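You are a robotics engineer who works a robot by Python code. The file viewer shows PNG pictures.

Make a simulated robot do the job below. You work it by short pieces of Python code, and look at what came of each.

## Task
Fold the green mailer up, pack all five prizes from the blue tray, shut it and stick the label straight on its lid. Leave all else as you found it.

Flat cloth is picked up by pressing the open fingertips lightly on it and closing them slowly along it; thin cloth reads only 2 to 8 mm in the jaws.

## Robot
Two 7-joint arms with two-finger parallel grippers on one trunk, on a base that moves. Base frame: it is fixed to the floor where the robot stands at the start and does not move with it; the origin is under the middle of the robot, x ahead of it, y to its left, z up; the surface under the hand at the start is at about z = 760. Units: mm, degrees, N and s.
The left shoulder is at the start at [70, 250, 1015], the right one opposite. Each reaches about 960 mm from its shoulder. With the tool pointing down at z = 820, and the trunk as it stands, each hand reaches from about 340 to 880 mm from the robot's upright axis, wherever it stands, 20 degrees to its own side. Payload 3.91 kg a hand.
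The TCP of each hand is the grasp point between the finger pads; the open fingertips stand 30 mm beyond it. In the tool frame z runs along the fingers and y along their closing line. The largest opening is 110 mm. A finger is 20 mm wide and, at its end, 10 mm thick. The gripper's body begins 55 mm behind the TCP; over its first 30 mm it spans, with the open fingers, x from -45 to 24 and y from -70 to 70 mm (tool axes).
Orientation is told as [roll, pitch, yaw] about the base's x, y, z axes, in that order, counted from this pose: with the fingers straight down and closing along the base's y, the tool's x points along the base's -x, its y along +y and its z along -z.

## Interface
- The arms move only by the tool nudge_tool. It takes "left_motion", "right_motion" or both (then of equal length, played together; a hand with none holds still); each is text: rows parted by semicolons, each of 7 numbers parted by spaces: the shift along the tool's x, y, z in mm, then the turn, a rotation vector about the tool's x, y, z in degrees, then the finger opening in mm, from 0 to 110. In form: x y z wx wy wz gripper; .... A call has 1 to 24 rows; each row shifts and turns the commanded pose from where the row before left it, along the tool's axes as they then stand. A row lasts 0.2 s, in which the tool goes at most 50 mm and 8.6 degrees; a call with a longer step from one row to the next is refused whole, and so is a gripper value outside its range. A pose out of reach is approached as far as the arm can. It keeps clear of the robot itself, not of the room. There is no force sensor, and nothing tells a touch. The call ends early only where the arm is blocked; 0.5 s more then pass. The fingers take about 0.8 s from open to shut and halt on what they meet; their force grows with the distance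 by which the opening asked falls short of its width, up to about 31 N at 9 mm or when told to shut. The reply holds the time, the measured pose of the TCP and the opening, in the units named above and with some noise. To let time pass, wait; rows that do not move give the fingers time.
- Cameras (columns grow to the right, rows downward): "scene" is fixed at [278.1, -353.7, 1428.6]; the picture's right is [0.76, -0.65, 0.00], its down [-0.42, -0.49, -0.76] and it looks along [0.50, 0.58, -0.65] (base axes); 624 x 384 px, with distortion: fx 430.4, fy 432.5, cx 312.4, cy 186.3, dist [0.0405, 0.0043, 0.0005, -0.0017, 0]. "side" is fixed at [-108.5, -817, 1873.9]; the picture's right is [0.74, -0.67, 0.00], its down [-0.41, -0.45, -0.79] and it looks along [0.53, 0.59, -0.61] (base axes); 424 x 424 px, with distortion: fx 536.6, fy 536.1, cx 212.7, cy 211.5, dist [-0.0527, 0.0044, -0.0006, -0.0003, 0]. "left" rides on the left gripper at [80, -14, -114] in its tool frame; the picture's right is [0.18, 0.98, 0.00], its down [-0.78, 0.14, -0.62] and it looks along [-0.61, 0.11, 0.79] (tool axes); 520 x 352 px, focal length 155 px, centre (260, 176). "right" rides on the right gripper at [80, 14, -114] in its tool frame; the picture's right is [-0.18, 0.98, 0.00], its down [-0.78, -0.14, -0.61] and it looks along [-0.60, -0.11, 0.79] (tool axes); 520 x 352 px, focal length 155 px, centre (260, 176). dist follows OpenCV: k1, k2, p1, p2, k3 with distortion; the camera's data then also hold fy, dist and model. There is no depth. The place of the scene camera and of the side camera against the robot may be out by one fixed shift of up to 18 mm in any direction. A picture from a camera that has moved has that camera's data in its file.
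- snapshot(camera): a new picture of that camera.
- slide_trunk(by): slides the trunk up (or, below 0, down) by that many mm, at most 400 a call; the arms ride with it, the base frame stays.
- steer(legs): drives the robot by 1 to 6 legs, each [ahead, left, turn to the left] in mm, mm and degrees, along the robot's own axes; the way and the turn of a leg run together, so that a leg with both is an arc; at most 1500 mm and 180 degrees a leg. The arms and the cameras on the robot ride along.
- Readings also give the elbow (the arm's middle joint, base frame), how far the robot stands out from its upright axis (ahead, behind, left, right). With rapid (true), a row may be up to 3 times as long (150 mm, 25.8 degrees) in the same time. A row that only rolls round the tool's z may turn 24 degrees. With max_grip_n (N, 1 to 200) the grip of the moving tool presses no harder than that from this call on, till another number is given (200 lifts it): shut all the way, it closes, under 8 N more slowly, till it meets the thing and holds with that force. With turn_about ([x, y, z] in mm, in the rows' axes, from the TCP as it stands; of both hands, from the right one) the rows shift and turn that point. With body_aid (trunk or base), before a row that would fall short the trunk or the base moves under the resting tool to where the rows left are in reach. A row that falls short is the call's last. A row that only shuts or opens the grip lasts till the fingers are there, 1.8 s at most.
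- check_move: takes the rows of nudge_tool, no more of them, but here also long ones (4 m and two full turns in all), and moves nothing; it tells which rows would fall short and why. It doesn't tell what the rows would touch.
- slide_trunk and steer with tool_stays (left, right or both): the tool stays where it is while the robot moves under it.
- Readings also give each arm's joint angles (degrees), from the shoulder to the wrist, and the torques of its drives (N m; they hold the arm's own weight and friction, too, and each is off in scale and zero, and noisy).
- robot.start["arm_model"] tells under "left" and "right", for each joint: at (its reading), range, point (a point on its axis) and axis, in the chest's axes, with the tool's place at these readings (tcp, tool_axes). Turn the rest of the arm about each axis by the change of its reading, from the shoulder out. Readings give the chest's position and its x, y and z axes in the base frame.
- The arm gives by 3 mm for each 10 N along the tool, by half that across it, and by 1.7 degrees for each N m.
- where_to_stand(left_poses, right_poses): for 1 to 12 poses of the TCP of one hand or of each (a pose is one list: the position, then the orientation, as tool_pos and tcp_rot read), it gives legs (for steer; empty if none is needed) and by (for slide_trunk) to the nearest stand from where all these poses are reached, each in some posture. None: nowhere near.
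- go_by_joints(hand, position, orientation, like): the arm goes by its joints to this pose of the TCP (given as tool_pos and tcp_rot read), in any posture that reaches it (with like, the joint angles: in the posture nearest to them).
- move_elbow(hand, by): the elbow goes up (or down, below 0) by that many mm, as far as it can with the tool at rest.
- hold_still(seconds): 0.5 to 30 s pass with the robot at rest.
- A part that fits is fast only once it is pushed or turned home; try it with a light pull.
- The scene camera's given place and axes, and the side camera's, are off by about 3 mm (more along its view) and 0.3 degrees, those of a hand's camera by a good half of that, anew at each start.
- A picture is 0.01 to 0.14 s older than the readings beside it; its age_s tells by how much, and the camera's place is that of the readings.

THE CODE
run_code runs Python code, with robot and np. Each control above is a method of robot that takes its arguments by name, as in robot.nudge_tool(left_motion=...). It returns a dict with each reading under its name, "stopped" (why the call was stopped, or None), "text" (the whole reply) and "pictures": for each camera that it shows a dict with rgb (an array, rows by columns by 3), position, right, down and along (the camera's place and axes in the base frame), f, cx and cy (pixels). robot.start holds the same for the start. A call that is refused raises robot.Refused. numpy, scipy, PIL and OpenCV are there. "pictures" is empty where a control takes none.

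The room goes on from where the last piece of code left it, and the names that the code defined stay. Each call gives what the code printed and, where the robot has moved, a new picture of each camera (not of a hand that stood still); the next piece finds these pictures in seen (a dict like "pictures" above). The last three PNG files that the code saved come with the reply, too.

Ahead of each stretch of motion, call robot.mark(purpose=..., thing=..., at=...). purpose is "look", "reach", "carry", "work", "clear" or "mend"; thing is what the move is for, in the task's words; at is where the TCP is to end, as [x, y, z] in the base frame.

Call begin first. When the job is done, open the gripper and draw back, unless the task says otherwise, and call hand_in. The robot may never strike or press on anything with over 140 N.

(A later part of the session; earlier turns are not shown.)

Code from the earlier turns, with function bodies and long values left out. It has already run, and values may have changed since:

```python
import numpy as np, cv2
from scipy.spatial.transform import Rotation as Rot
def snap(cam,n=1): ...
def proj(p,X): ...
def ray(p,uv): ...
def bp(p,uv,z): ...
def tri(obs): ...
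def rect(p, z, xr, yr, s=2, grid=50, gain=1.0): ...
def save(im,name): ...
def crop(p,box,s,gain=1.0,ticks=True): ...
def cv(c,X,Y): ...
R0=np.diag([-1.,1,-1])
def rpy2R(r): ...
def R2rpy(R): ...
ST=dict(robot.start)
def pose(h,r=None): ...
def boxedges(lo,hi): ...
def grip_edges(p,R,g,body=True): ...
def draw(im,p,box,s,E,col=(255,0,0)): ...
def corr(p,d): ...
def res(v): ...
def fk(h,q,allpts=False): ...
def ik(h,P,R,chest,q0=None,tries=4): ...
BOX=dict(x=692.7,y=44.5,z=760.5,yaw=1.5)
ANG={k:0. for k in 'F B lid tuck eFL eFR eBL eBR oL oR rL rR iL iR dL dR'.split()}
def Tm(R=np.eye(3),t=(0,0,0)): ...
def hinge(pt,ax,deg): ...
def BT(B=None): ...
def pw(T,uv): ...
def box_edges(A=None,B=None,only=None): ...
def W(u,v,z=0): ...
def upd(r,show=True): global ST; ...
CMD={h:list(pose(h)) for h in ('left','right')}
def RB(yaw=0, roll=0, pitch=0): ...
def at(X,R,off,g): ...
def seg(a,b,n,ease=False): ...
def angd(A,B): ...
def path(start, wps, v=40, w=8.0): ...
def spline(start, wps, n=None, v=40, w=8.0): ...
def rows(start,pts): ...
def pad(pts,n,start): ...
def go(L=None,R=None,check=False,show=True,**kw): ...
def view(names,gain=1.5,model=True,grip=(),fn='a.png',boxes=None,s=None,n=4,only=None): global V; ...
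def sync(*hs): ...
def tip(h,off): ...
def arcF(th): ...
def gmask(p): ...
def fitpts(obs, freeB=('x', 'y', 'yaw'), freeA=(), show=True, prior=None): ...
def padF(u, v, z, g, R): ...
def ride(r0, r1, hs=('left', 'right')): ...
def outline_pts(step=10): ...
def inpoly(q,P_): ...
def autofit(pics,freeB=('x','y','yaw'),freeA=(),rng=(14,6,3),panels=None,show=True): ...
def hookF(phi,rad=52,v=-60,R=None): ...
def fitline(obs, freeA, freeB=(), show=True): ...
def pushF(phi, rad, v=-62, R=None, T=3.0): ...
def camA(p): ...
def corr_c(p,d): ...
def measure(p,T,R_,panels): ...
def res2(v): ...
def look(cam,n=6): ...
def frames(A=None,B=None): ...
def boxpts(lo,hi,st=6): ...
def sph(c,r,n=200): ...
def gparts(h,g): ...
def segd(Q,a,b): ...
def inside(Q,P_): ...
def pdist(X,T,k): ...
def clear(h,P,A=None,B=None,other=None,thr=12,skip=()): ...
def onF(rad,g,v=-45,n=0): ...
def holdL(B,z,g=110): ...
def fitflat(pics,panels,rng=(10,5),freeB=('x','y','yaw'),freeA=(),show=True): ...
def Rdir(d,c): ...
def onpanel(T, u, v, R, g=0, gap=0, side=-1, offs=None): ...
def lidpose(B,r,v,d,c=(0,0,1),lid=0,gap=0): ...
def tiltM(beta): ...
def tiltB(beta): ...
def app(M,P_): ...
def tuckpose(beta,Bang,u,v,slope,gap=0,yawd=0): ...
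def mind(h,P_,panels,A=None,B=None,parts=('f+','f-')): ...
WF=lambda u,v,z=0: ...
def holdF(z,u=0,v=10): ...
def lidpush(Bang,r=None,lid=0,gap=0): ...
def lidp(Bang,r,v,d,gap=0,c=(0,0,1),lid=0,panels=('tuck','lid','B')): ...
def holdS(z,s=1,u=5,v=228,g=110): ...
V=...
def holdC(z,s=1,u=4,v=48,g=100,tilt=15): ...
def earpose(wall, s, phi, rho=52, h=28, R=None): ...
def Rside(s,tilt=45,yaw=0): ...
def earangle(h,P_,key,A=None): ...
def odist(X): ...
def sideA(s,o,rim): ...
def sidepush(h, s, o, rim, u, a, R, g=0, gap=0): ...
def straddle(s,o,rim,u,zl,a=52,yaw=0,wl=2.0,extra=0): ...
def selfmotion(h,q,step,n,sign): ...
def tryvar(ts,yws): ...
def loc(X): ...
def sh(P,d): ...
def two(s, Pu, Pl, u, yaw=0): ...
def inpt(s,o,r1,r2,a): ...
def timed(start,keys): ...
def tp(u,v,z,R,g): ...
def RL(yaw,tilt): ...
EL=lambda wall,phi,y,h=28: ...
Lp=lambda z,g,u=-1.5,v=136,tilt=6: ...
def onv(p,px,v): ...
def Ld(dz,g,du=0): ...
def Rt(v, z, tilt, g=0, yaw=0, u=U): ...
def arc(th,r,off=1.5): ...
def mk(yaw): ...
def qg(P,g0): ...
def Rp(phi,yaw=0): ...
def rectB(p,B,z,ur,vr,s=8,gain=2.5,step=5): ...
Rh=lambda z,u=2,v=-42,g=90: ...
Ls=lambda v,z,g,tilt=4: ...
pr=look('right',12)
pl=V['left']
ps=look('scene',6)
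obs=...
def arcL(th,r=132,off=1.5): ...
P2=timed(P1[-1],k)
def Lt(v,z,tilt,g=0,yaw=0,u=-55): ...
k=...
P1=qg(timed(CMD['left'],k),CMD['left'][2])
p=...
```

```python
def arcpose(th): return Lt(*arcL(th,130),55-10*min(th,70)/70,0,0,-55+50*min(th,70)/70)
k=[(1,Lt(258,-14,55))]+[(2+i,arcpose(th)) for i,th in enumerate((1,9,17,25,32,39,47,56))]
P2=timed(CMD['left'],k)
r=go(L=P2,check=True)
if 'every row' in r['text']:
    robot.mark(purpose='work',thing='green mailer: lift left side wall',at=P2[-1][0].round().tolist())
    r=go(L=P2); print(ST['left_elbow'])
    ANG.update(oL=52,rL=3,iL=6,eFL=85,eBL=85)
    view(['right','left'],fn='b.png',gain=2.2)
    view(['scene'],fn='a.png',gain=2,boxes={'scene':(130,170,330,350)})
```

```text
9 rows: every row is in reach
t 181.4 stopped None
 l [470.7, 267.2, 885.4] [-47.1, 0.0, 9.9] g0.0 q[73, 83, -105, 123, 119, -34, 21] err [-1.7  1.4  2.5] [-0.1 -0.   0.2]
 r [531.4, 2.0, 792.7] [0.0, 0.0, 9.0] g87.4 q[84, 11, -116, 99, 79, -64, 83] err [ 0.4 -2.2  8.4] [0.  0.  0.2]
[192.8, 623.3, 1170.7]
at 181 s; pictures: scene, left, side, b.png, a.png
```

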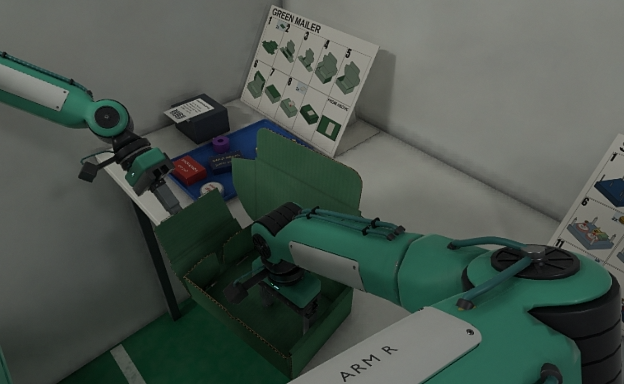

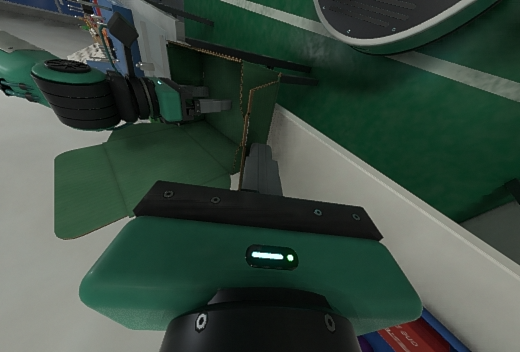

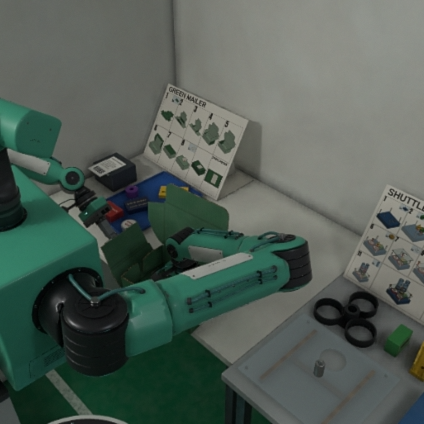

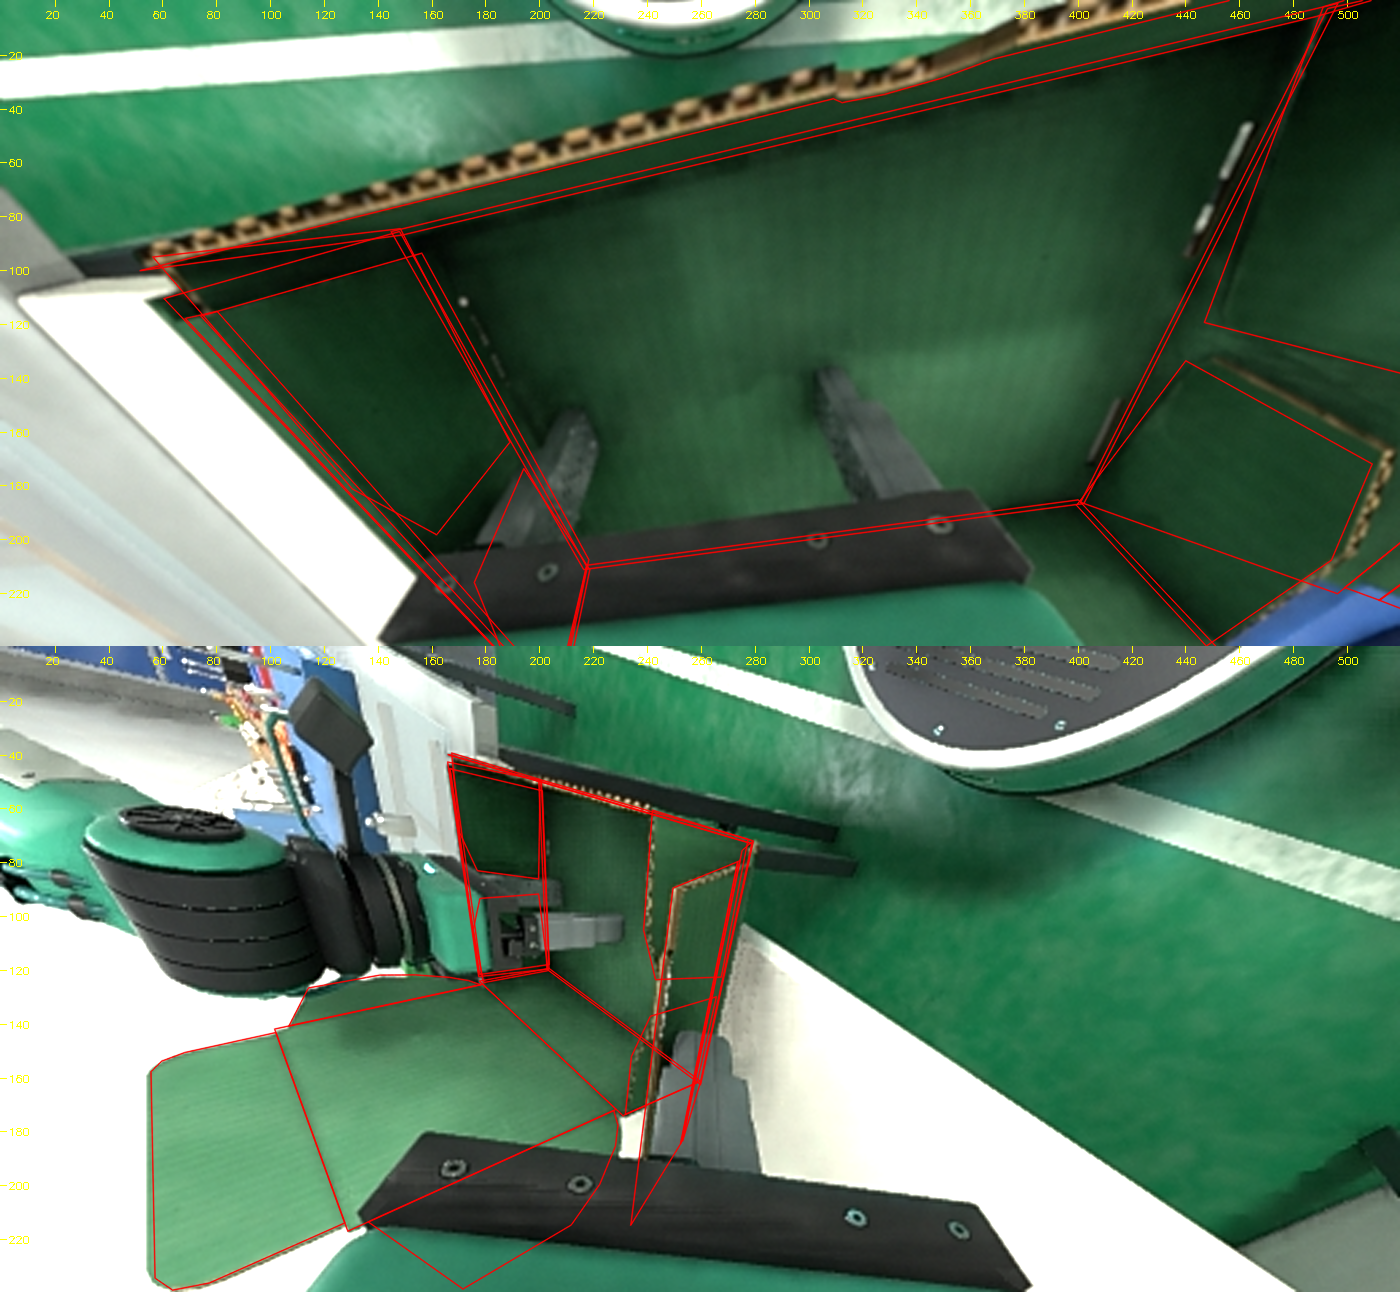

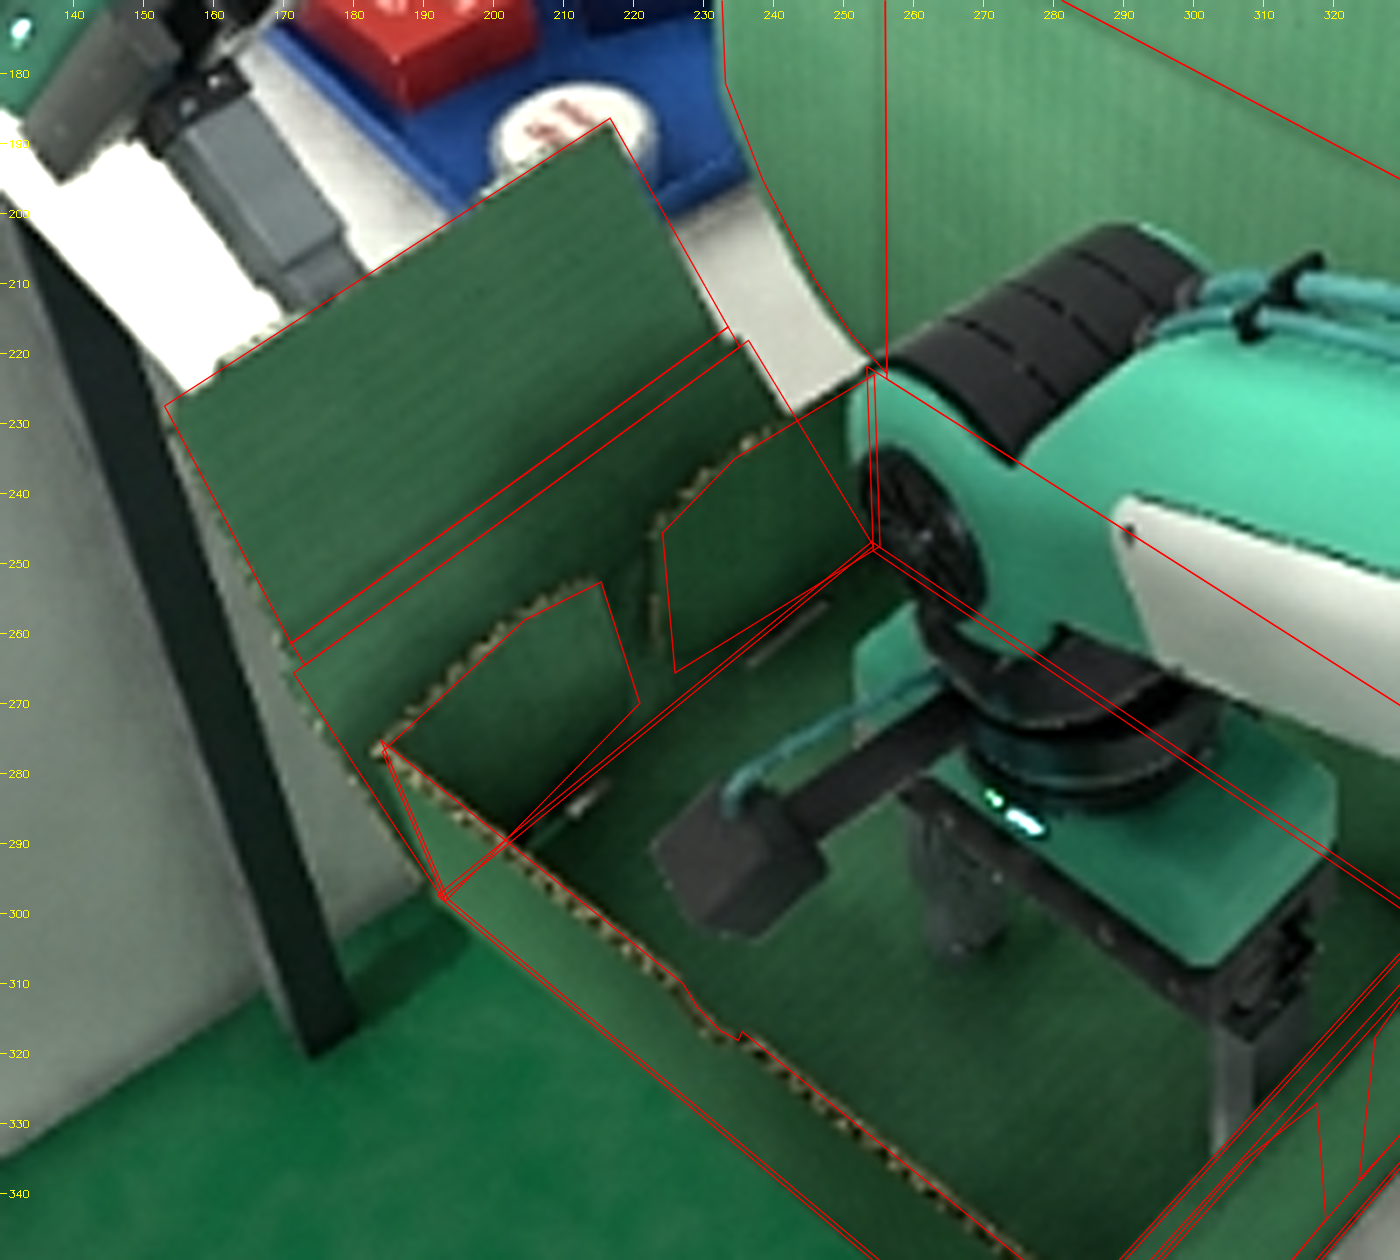

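```python
def twoP(s,Pu,Pl,u,pitch=0):
    A_=W(u,Pu[0],Pu[1]); B_=W(u,Pl[0],Pl[1]); dv=A_-B_; g=np.linalg.norm(dv); t=np.degrees(np.arcsin(dv[2]/g))
    R=Rot.from_euler('z',BOX['yaw'],degrees=True).as_matrix()@Rot.from_euler('x',-s*t,degrees=True).as_matrix()@Rot.from_euler('y',-pitch,degrees=True).as_matrix()@R0
    return at((A_+B_)/2,R,(0,0,30),g)
keys=[(1,Lt(*arcL(66,130),46,4,0,-8)),(2,Lt(*arcL(76,130),45,16,0,-4)),(3,Lt(129,128,45,30,0,0)),(4,Lt(112,127,45,44,0,0)),(5,Lt(99,122,45,55,0,0)),(6,Lt(88,114,45,61,0,0)),
(7,twoP(1,(84,100),(128.5,56),0)),(9,twoP(1,(76.5,78),(127.5,41),0)),(11,twoP(1,(77,62),(127.5,32),0))]
P3=qg(timed(CMD['left'],keys),0)
print([round(p[2]) for p in P3])
print([clear('left',p,other=pose('right'),thr=14,skip=('oL','rL','iL','eFL','eBL')) for p in P3])
print(clear('right',pose('right'),dict(ANG,oL=90,rL=38,iL=52),thr=25))
r=go(L=P3,check=True)
if 'every row' in r['text']:
    robot.mark(purpose='work',thing='green mailer: left side wall up, roll inner wall over the ears',at=P3[-1][0].round().tolist())
    r=go(L=P3); print(ST['left_joint torques'])
    ANG.update(oL=90,rL=45,iL=65,eFL=90,eBL=90)
    view(['right','left'],fn='b.png',gain=2.2)
    view(['scene'],fn='a.png',gain=2,boxes={'scene':(130,170,330,350)})
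```

```text
[4, 16, 30, 44, 55, 61, 61, 61, 61, 61, 61]
['', '', '', '', '', '', '', '', '', '', '']
f+-floor -1, f+-table 3, f--floor -1, f--eFR 17, f--eBR 16, f--oR 15, f--rR 9, f--iR 9, f--table 3, body-eFR 24, body-eBR 25, body-oR 22, body-rR 16, body-iR 16
11 rows: every row is in reach
t 184.1 stopped None
 l [504.7, 162.6, 839.5] [-31.0, 0.0, 9.9] g61.0 q[81, 60, -114, 123, 77, -37, 73] err [-0.8  0.8  2.4] [-0.3 -0.   0.2]
 r [531.4, 2.0, 792.7] [0.0, 0.0, 9.0] g87.4 q[84, 11, -116, 100, 79, -64, 83] err [ 0.4 -2.2  8.4] [0.  0.  0.2]
[15.81, 0.59, 6.98, 2.37, 0.18, 0.35, 0.19]
at 184 s; pictures: scene, left, side, b.png, a.png
```

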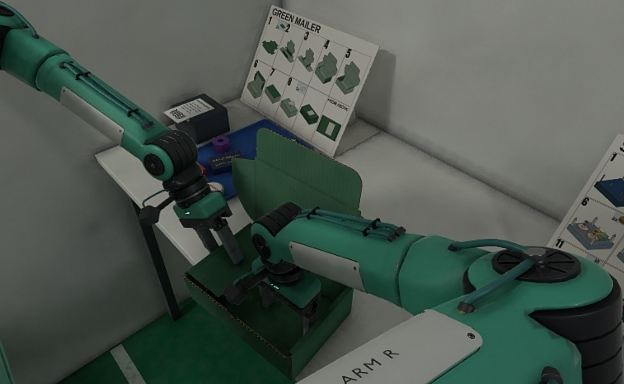

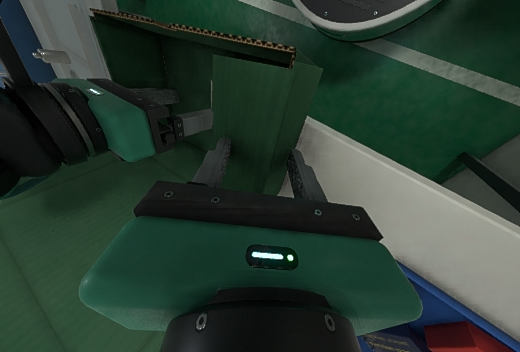

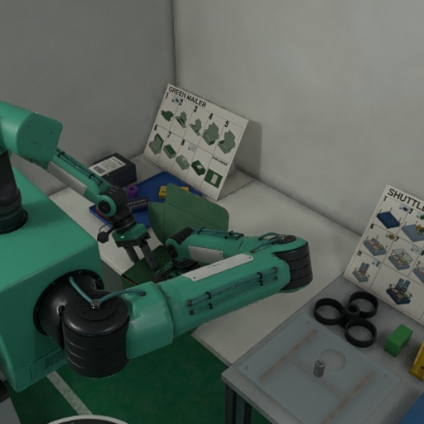

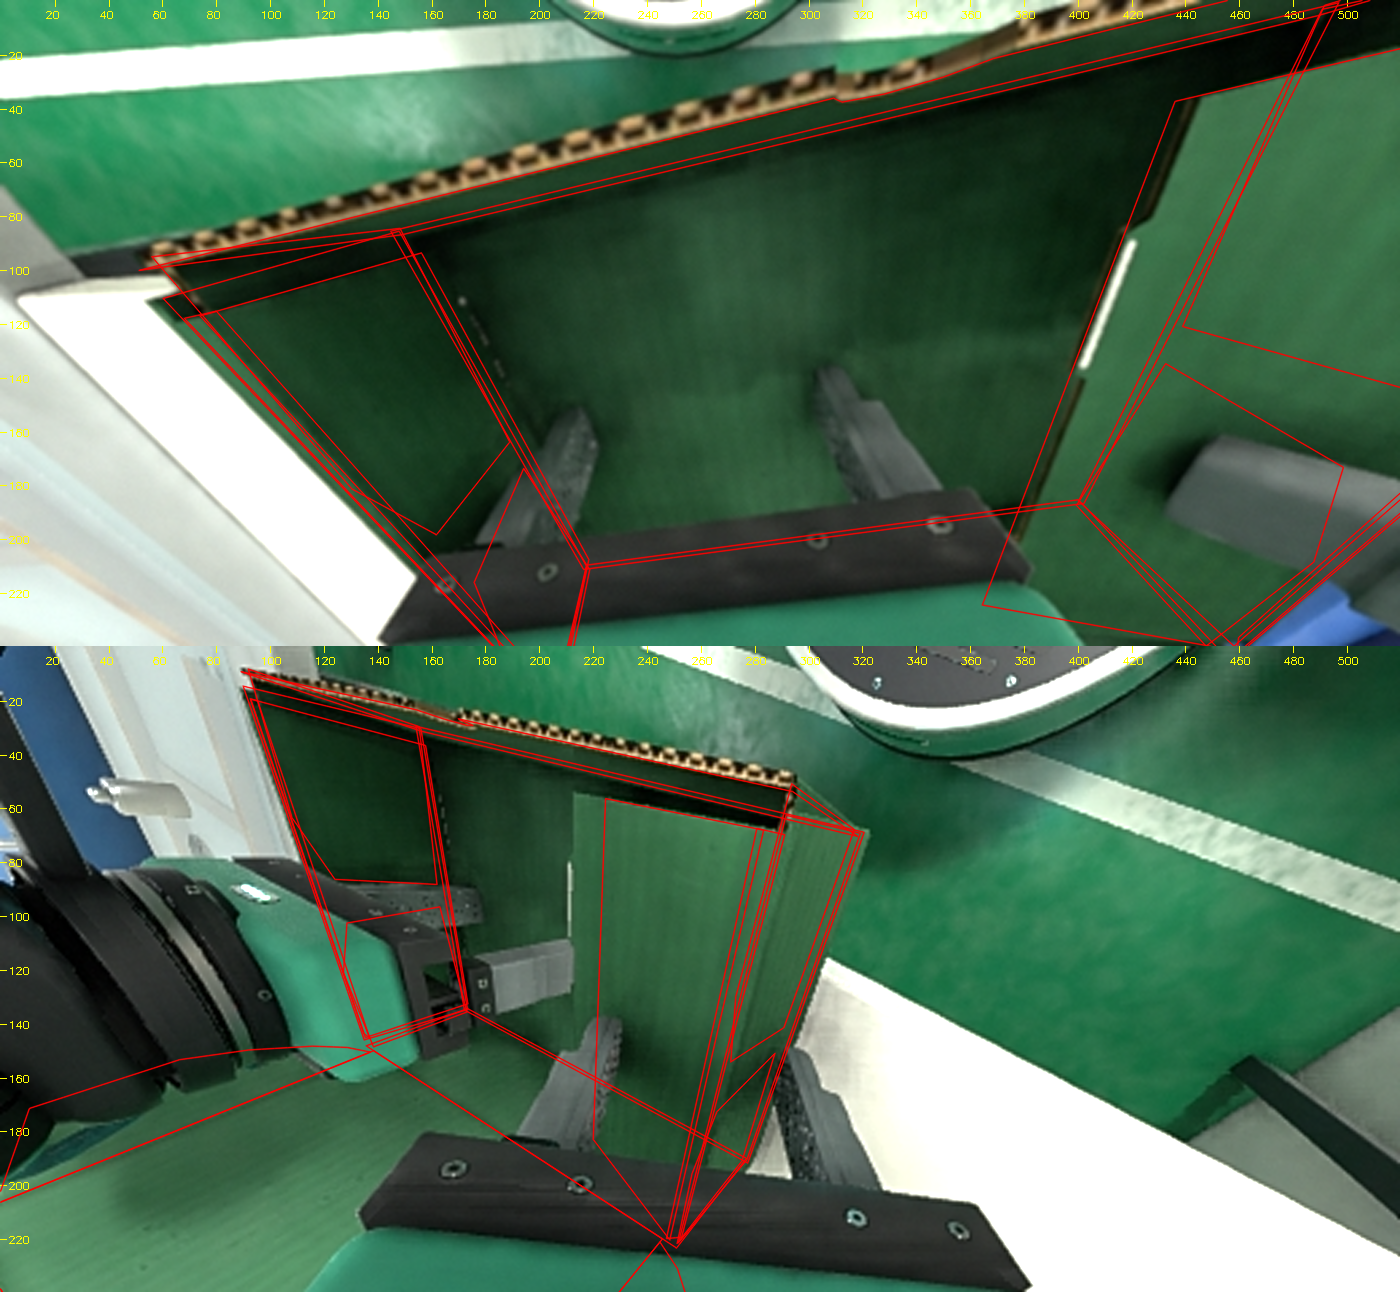

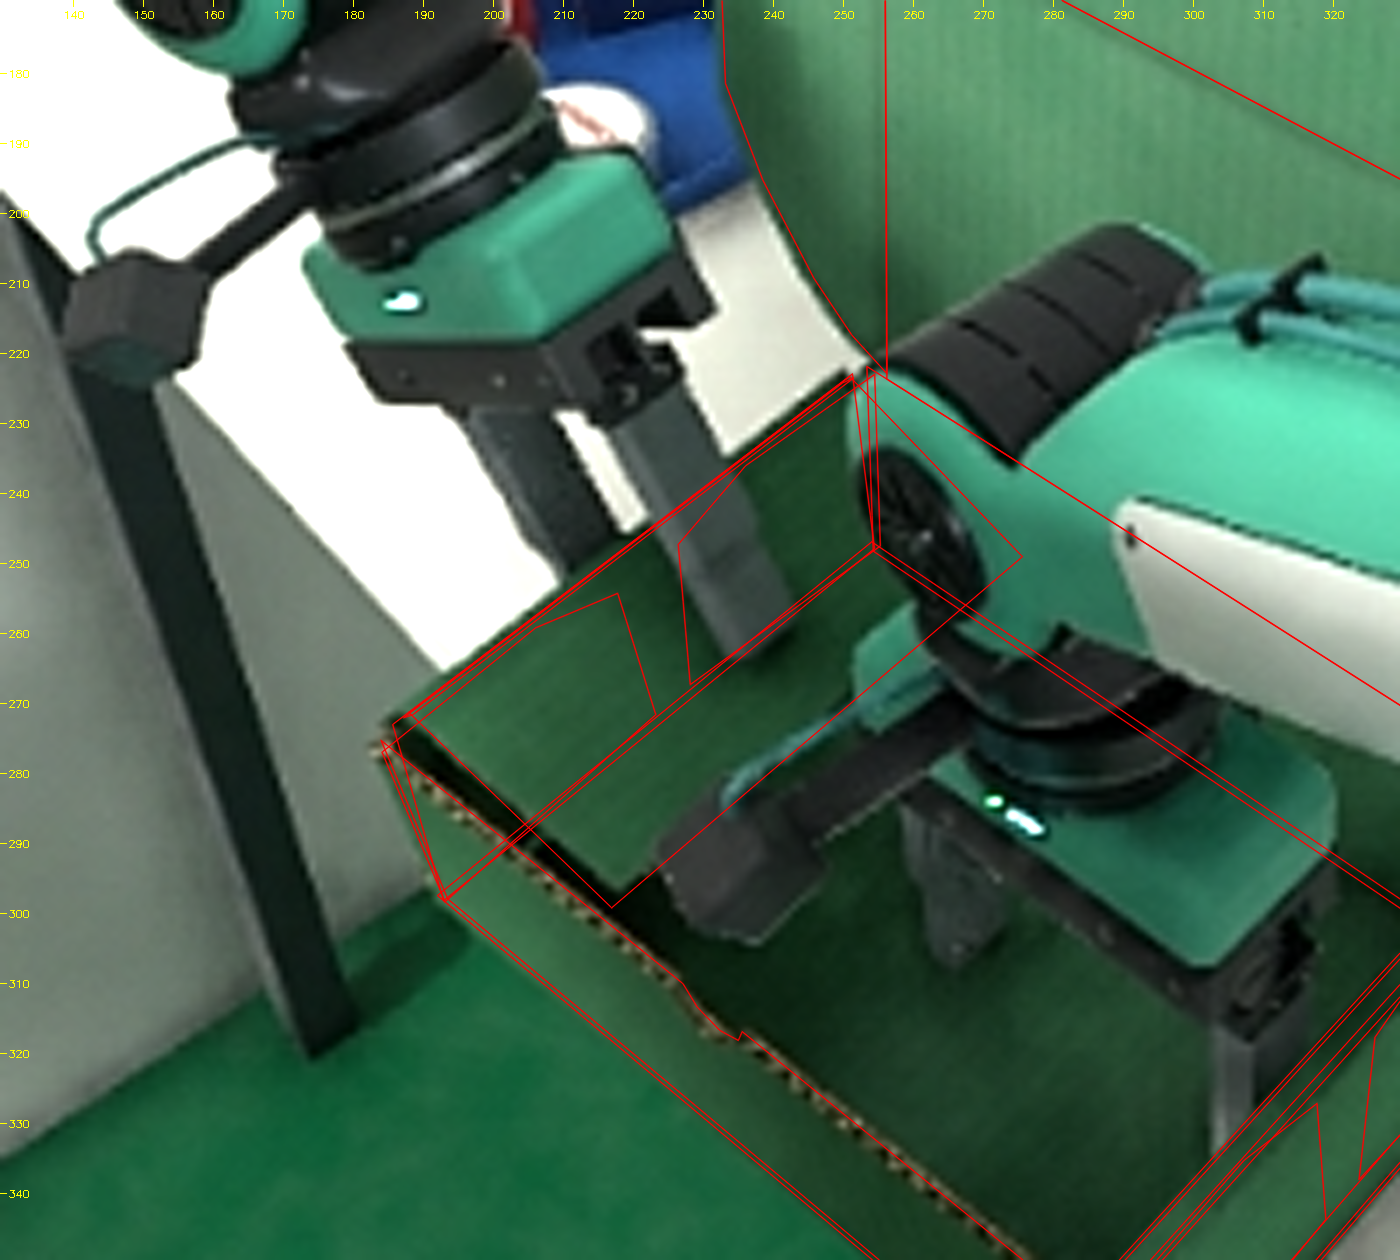

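```python
keys=[(2,twoP(1,(85,45),(127,26),8,7)),(4,twoP(1,(96,34),(126.5,23),17,15)),(6,twoP(1,(106,29),(126,24),26,23)),(8,twoP(1,(112,27),(125.8,26),34,30)),(10,tp(38,120.7,24,Rp(35),9)),(11,tp(38,120.7,22,Rp(35),9))]
P4=qg(timed(CMD['left'],keys),CMD['left'][2]); P4[-1][2]=P4[-2][2]=9
print([round(p[2],1) for p in P4])
Pp=[tp(38,120.7,z,Rp(35),9) for z in (17,12,7,3,0,0)]
print([clear('left',p,other=pose('right'),thr=16,skip=('oL','rL','iL','eFL','eBL')) for p in P4+Pp[:2]])
r=go(L=P4+Pp,check=True)
if 'every row' in r['text']:
    robot.mark(purpose='work',thing='green mailer: press left inner wall out against the ears',at=P4[-1][0].round().tolist())
    r=go(L=P4); print(ST['left_joint torques'])
    ANG.update(oL=90,rL=70,iL=110)
    c1=look('left',6); save(crop(c1,(220,110,330,210),10,3),'a.png')
    view(['right'],fn='b.png',gain=2.4)
    p=pose('left'); print(loc(p[0]+p[1]@np.array([0,0,30])),loc(p[0]+p[1]@np.array([24,0,-55])))
```

```text
[53.4, 46.1, 39.1, 32.4, 26.0, 20.6, 16.9, 16.9, 10.7, 9, 9]
['', '', '', '', '', '', '', '', '', '', '', 'f+-floor 11, f+-table 16, f--floor 11, f--table 16', 'f+-floor 7, f+-table 11, f--floor 6, f--table 11']
17 rows: every row is in reach
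t 186.5 stopped None
 l [518.5, 163.1, 823.1] [-2.6, -33.8, 9.8] g20.9 q[74, 46, -114, 130, 23, -79, 111] err [-6.9 -5.3 12.2] [-2.3  0.8 -1.4]
 r [535.3, 1.7, 793.7] [0.1, -0.6, 8.2] g87.6 q[84, 11, -116, 99, 78, -64, 84] err [ 4.3 -2.5  9.4] [ 0.2 -0.6 -0.6]
[12.7, 5.79, 1.57, -9.89, -0.07, -1.55, 0.21]
[ 29.8 115.3  33.9] [-37.4 119.1  91.1]
at 187 s; pictures: scene, left, side, a.png, b.png
```

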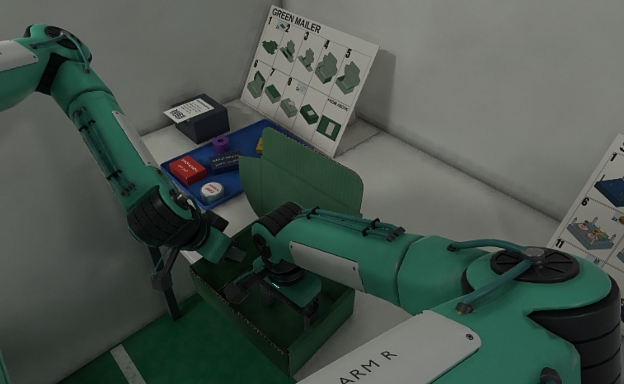

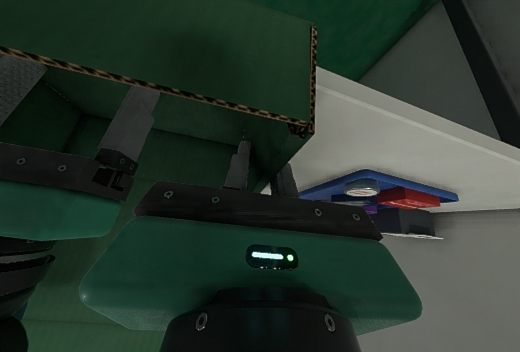

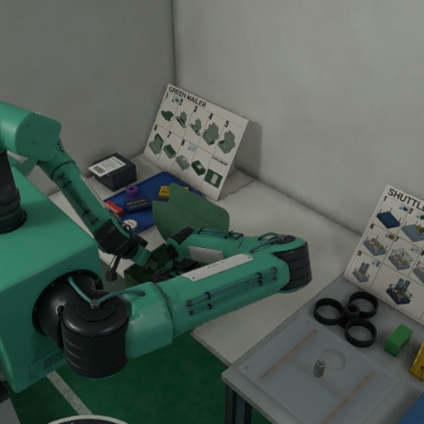

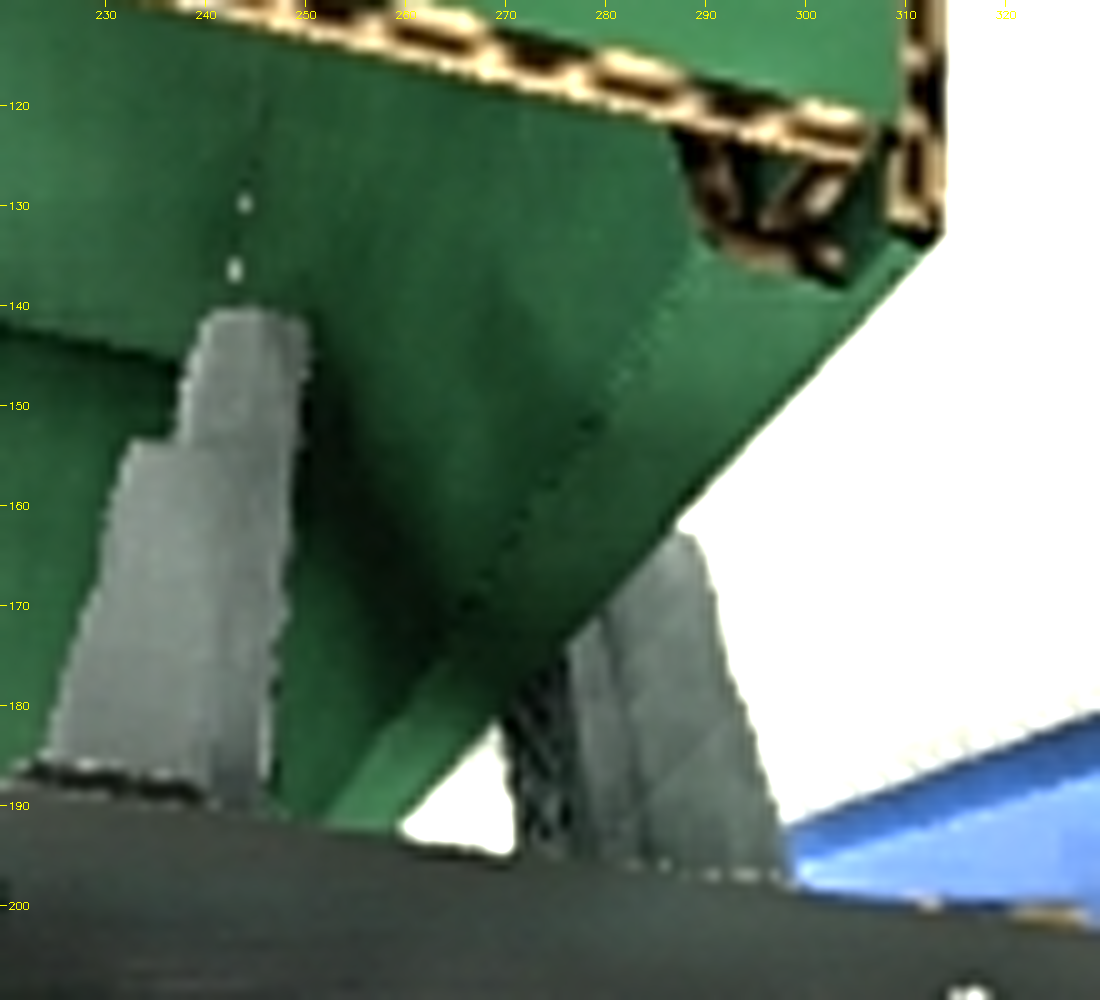

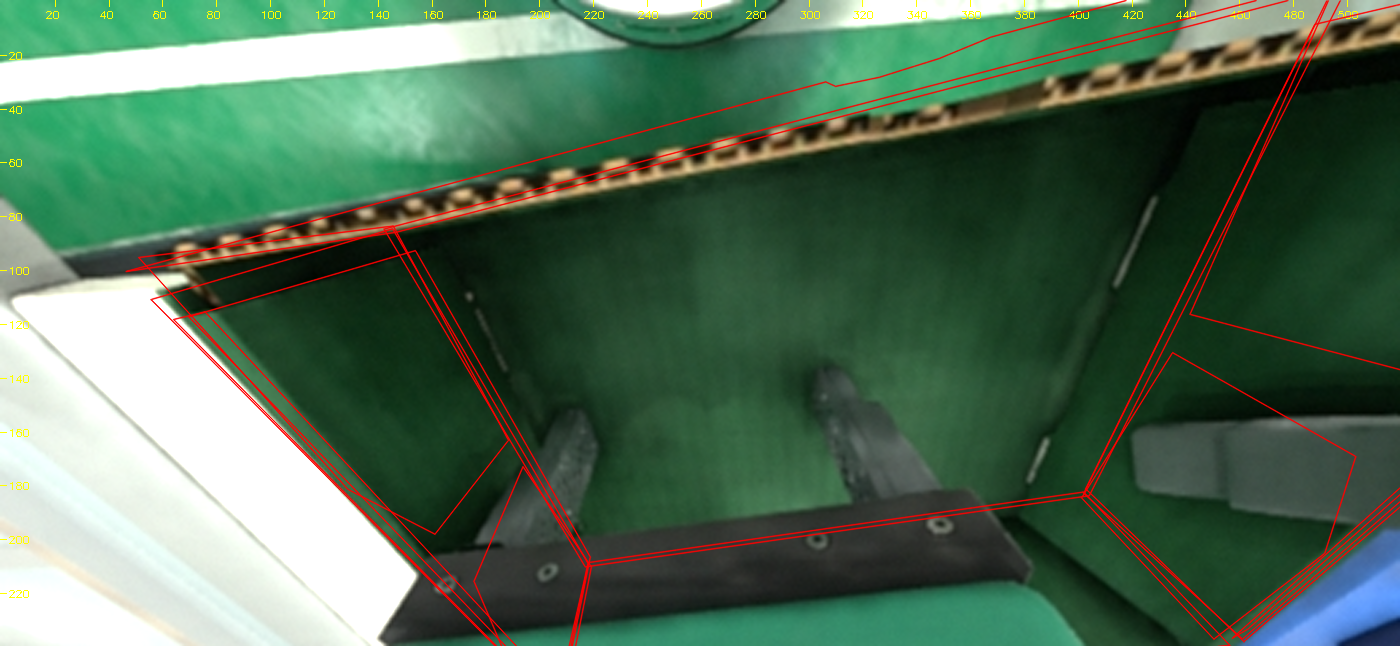

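```python
pr=V['right']; pl=c1; ps=look('scene',6)
save(crop(ps,(170,240,370,384),7,2.6),'a.png')
obs=[(pr,'oR',(-79.5,-195.5,-3),(58,107)),(pl,'oL',(-79.5,195.5,-1.5),(311,133)),(pl,'oL',(-79.5,123,-1.5),(315,28)),(pl,'floor',(80,-116,0),(80,114)),(pr,'F',(-151,-121,-1.5),(62,95))]
BOX.update(yaw=6,x=532)
fitpts(obs,freeB=('x','y','yaw'),freeA=('F','oL'))
fitflat([ps],['lid','tuck','dL','dR'],freeB=(),freeA=('lid',))
view(['right','left'],fn='b.png',gain=2.2)
p=pose('left'); print(loc(p[0]+p[1]@np.array([0,0,30])),loc(p[0]+p[1]@np.array([24,0,-55])))
```

```text
{'x': np.float64(533.2), 'y': np.float64(49.0), 'yaw': np.float64(5.4)} {'F': np.float64(87.3), 'oL': np.float64(90.1)} res [ 5.  -0.6 -0.2  2.  -0.2 -1.7 -0.2 -2.1 -0.5  0.4]
[31] {} {'lid': 0.1} med 1.05
[ 12.8 114.9  33.9] [-54.5 113.6  91.1]
at 187 s; pictures: a.png, b.png
```

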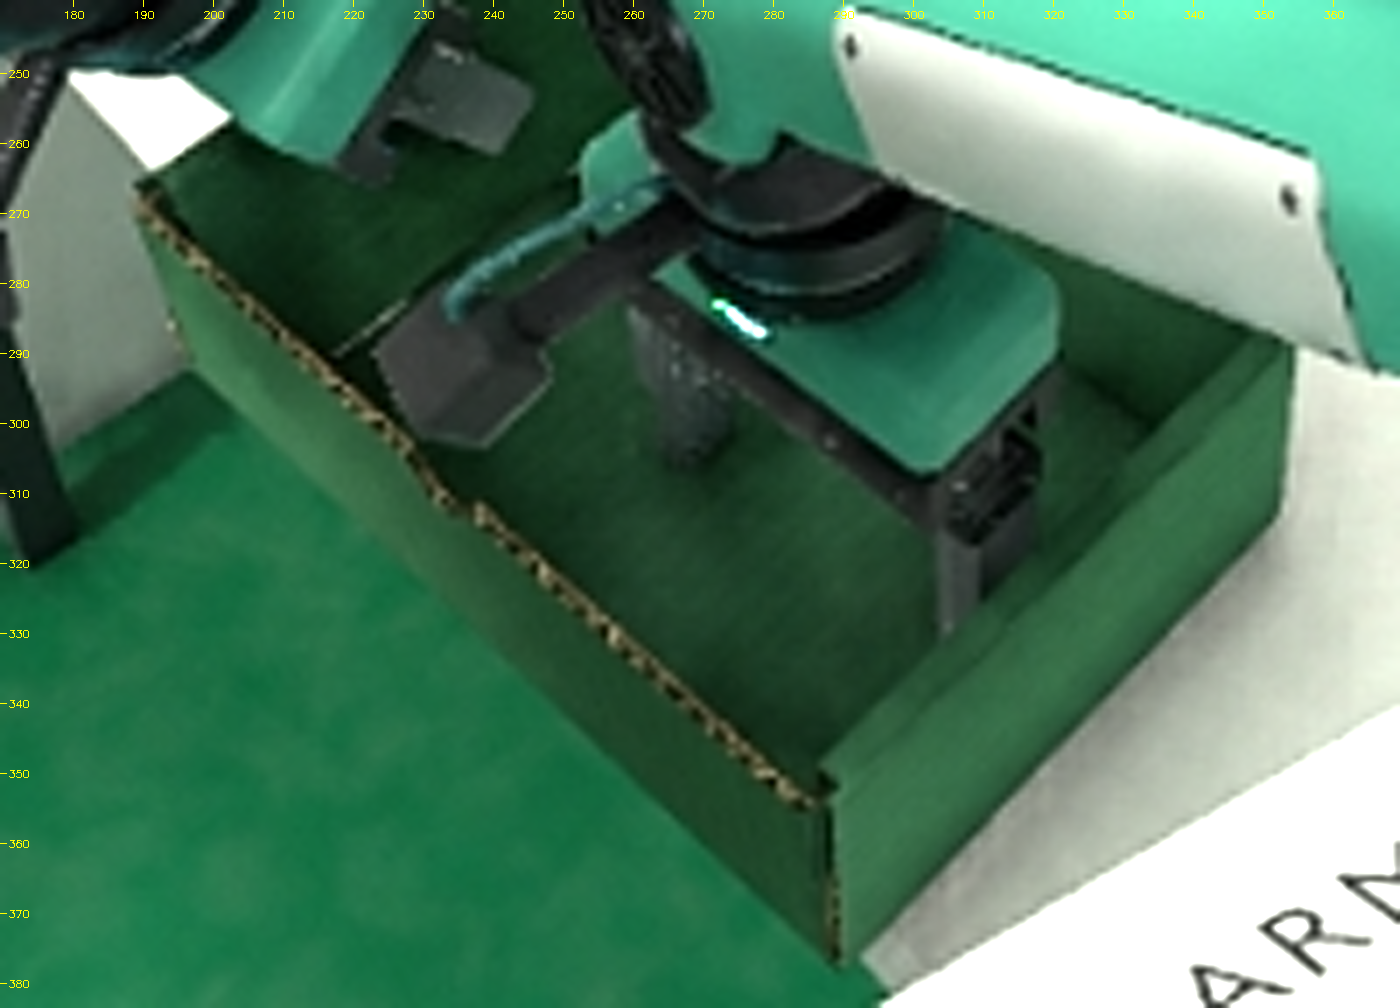

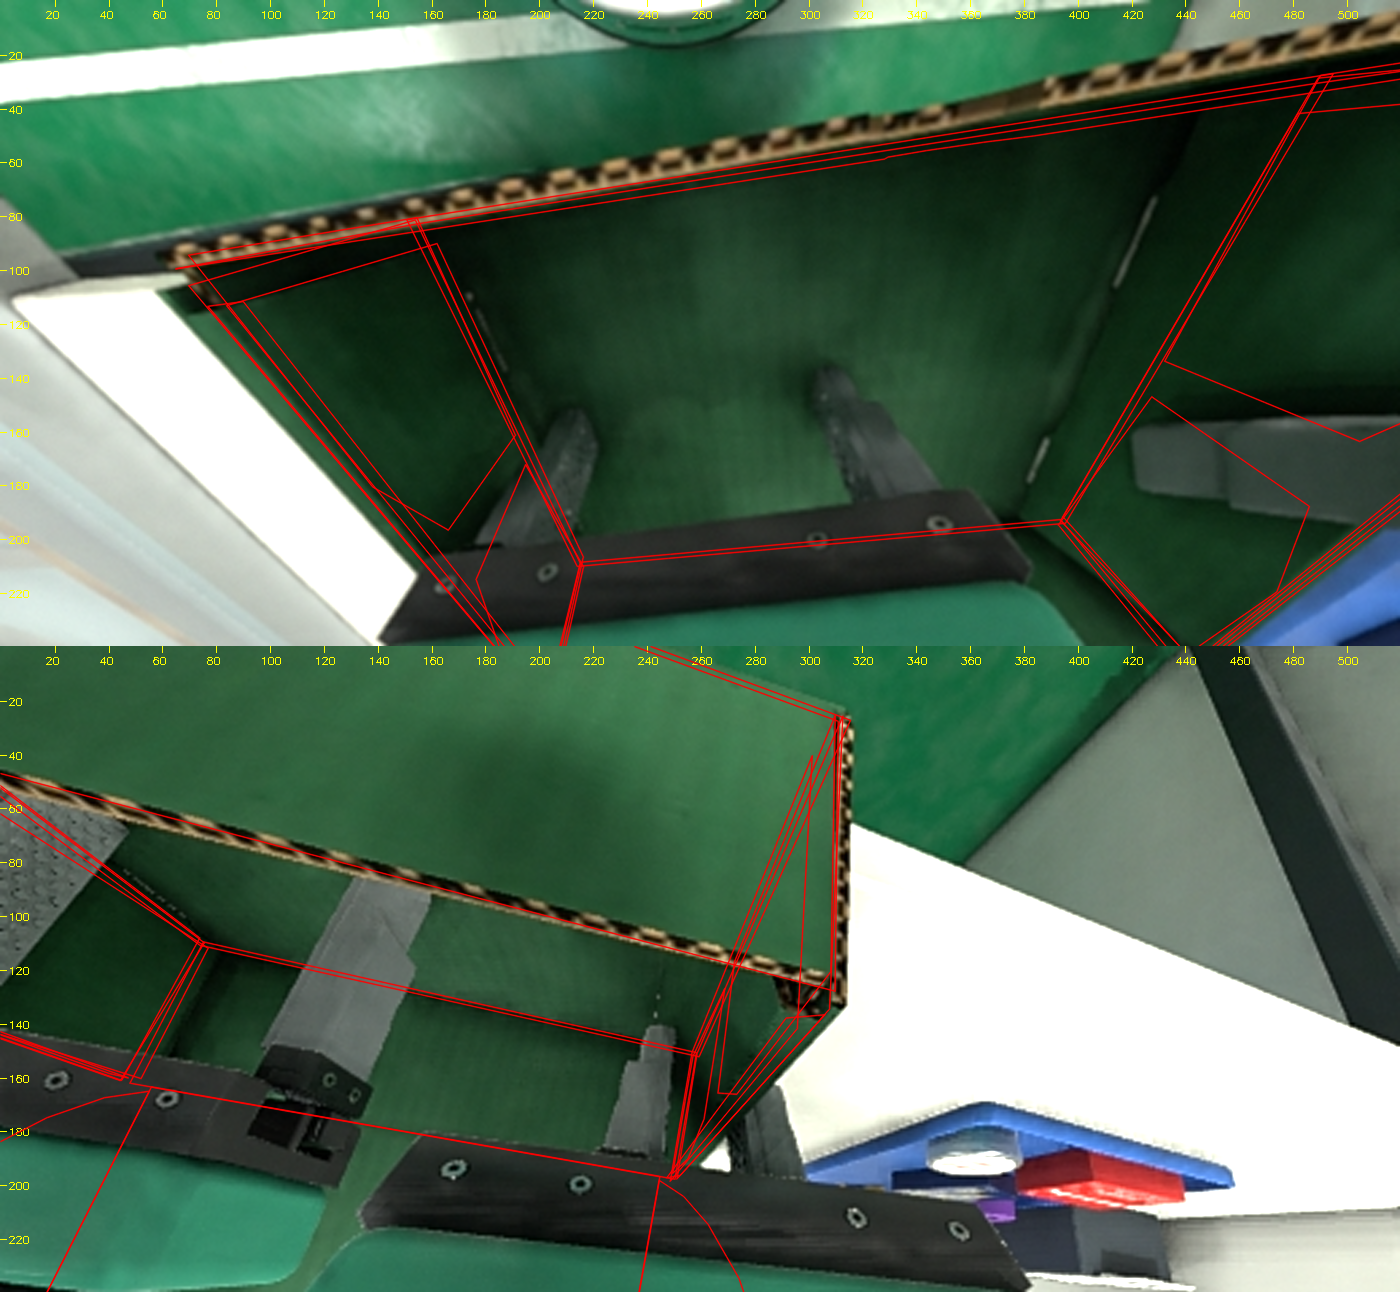

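```python
BOX.update(yaw=5.8,x=533)
P=timed(CMD['left'],[(2,tp(15,120,33,Rp(35,1.5),9)),(4,tp(13,120.5,38,Rp(35),9)),(6,tp(13,120.5,39,Rp(35),9))])
robot.mark(purpose='mend',thing='green mailer: ease left inner wall up so its tabs slide to the slots',at=P[-1][0].round().tolist())
r=go(L=P)
c2=look('left',6); save(crop(c2,(220,100,330,210),10,3),'a.png')
view(['right'],fn='b.png',gain=2.4)
p=pose('left'); print(loc(p[0]+p[1]@np.array([0,0,30])),loc(p[0]+p[1]@np.array([24,0,-55])))
```

```text
t 187.8 stopped None
 l [516.3, 166.7, 826.6] [-0.7, -34.8, 6.4] g9.8 q[74, 46, -115, 132, 21, -80, 109] err [-0.3 -1.7 -1.3] [-0.6  0.1  0.2]
 r [535.0, 2.2, 793.8] [0.1, -0.2, 8.5] g87.6 q[84, 11, -116, 100, 79, -64, 84] err [ 4.  -2.   9.5] [ 0.1 -0.2 -0.3]
[ 12.4 118.6  37.7] [-55.8 119.   93.8]
at 188 s; pictures: scene, left, side, a.png, b.png
```

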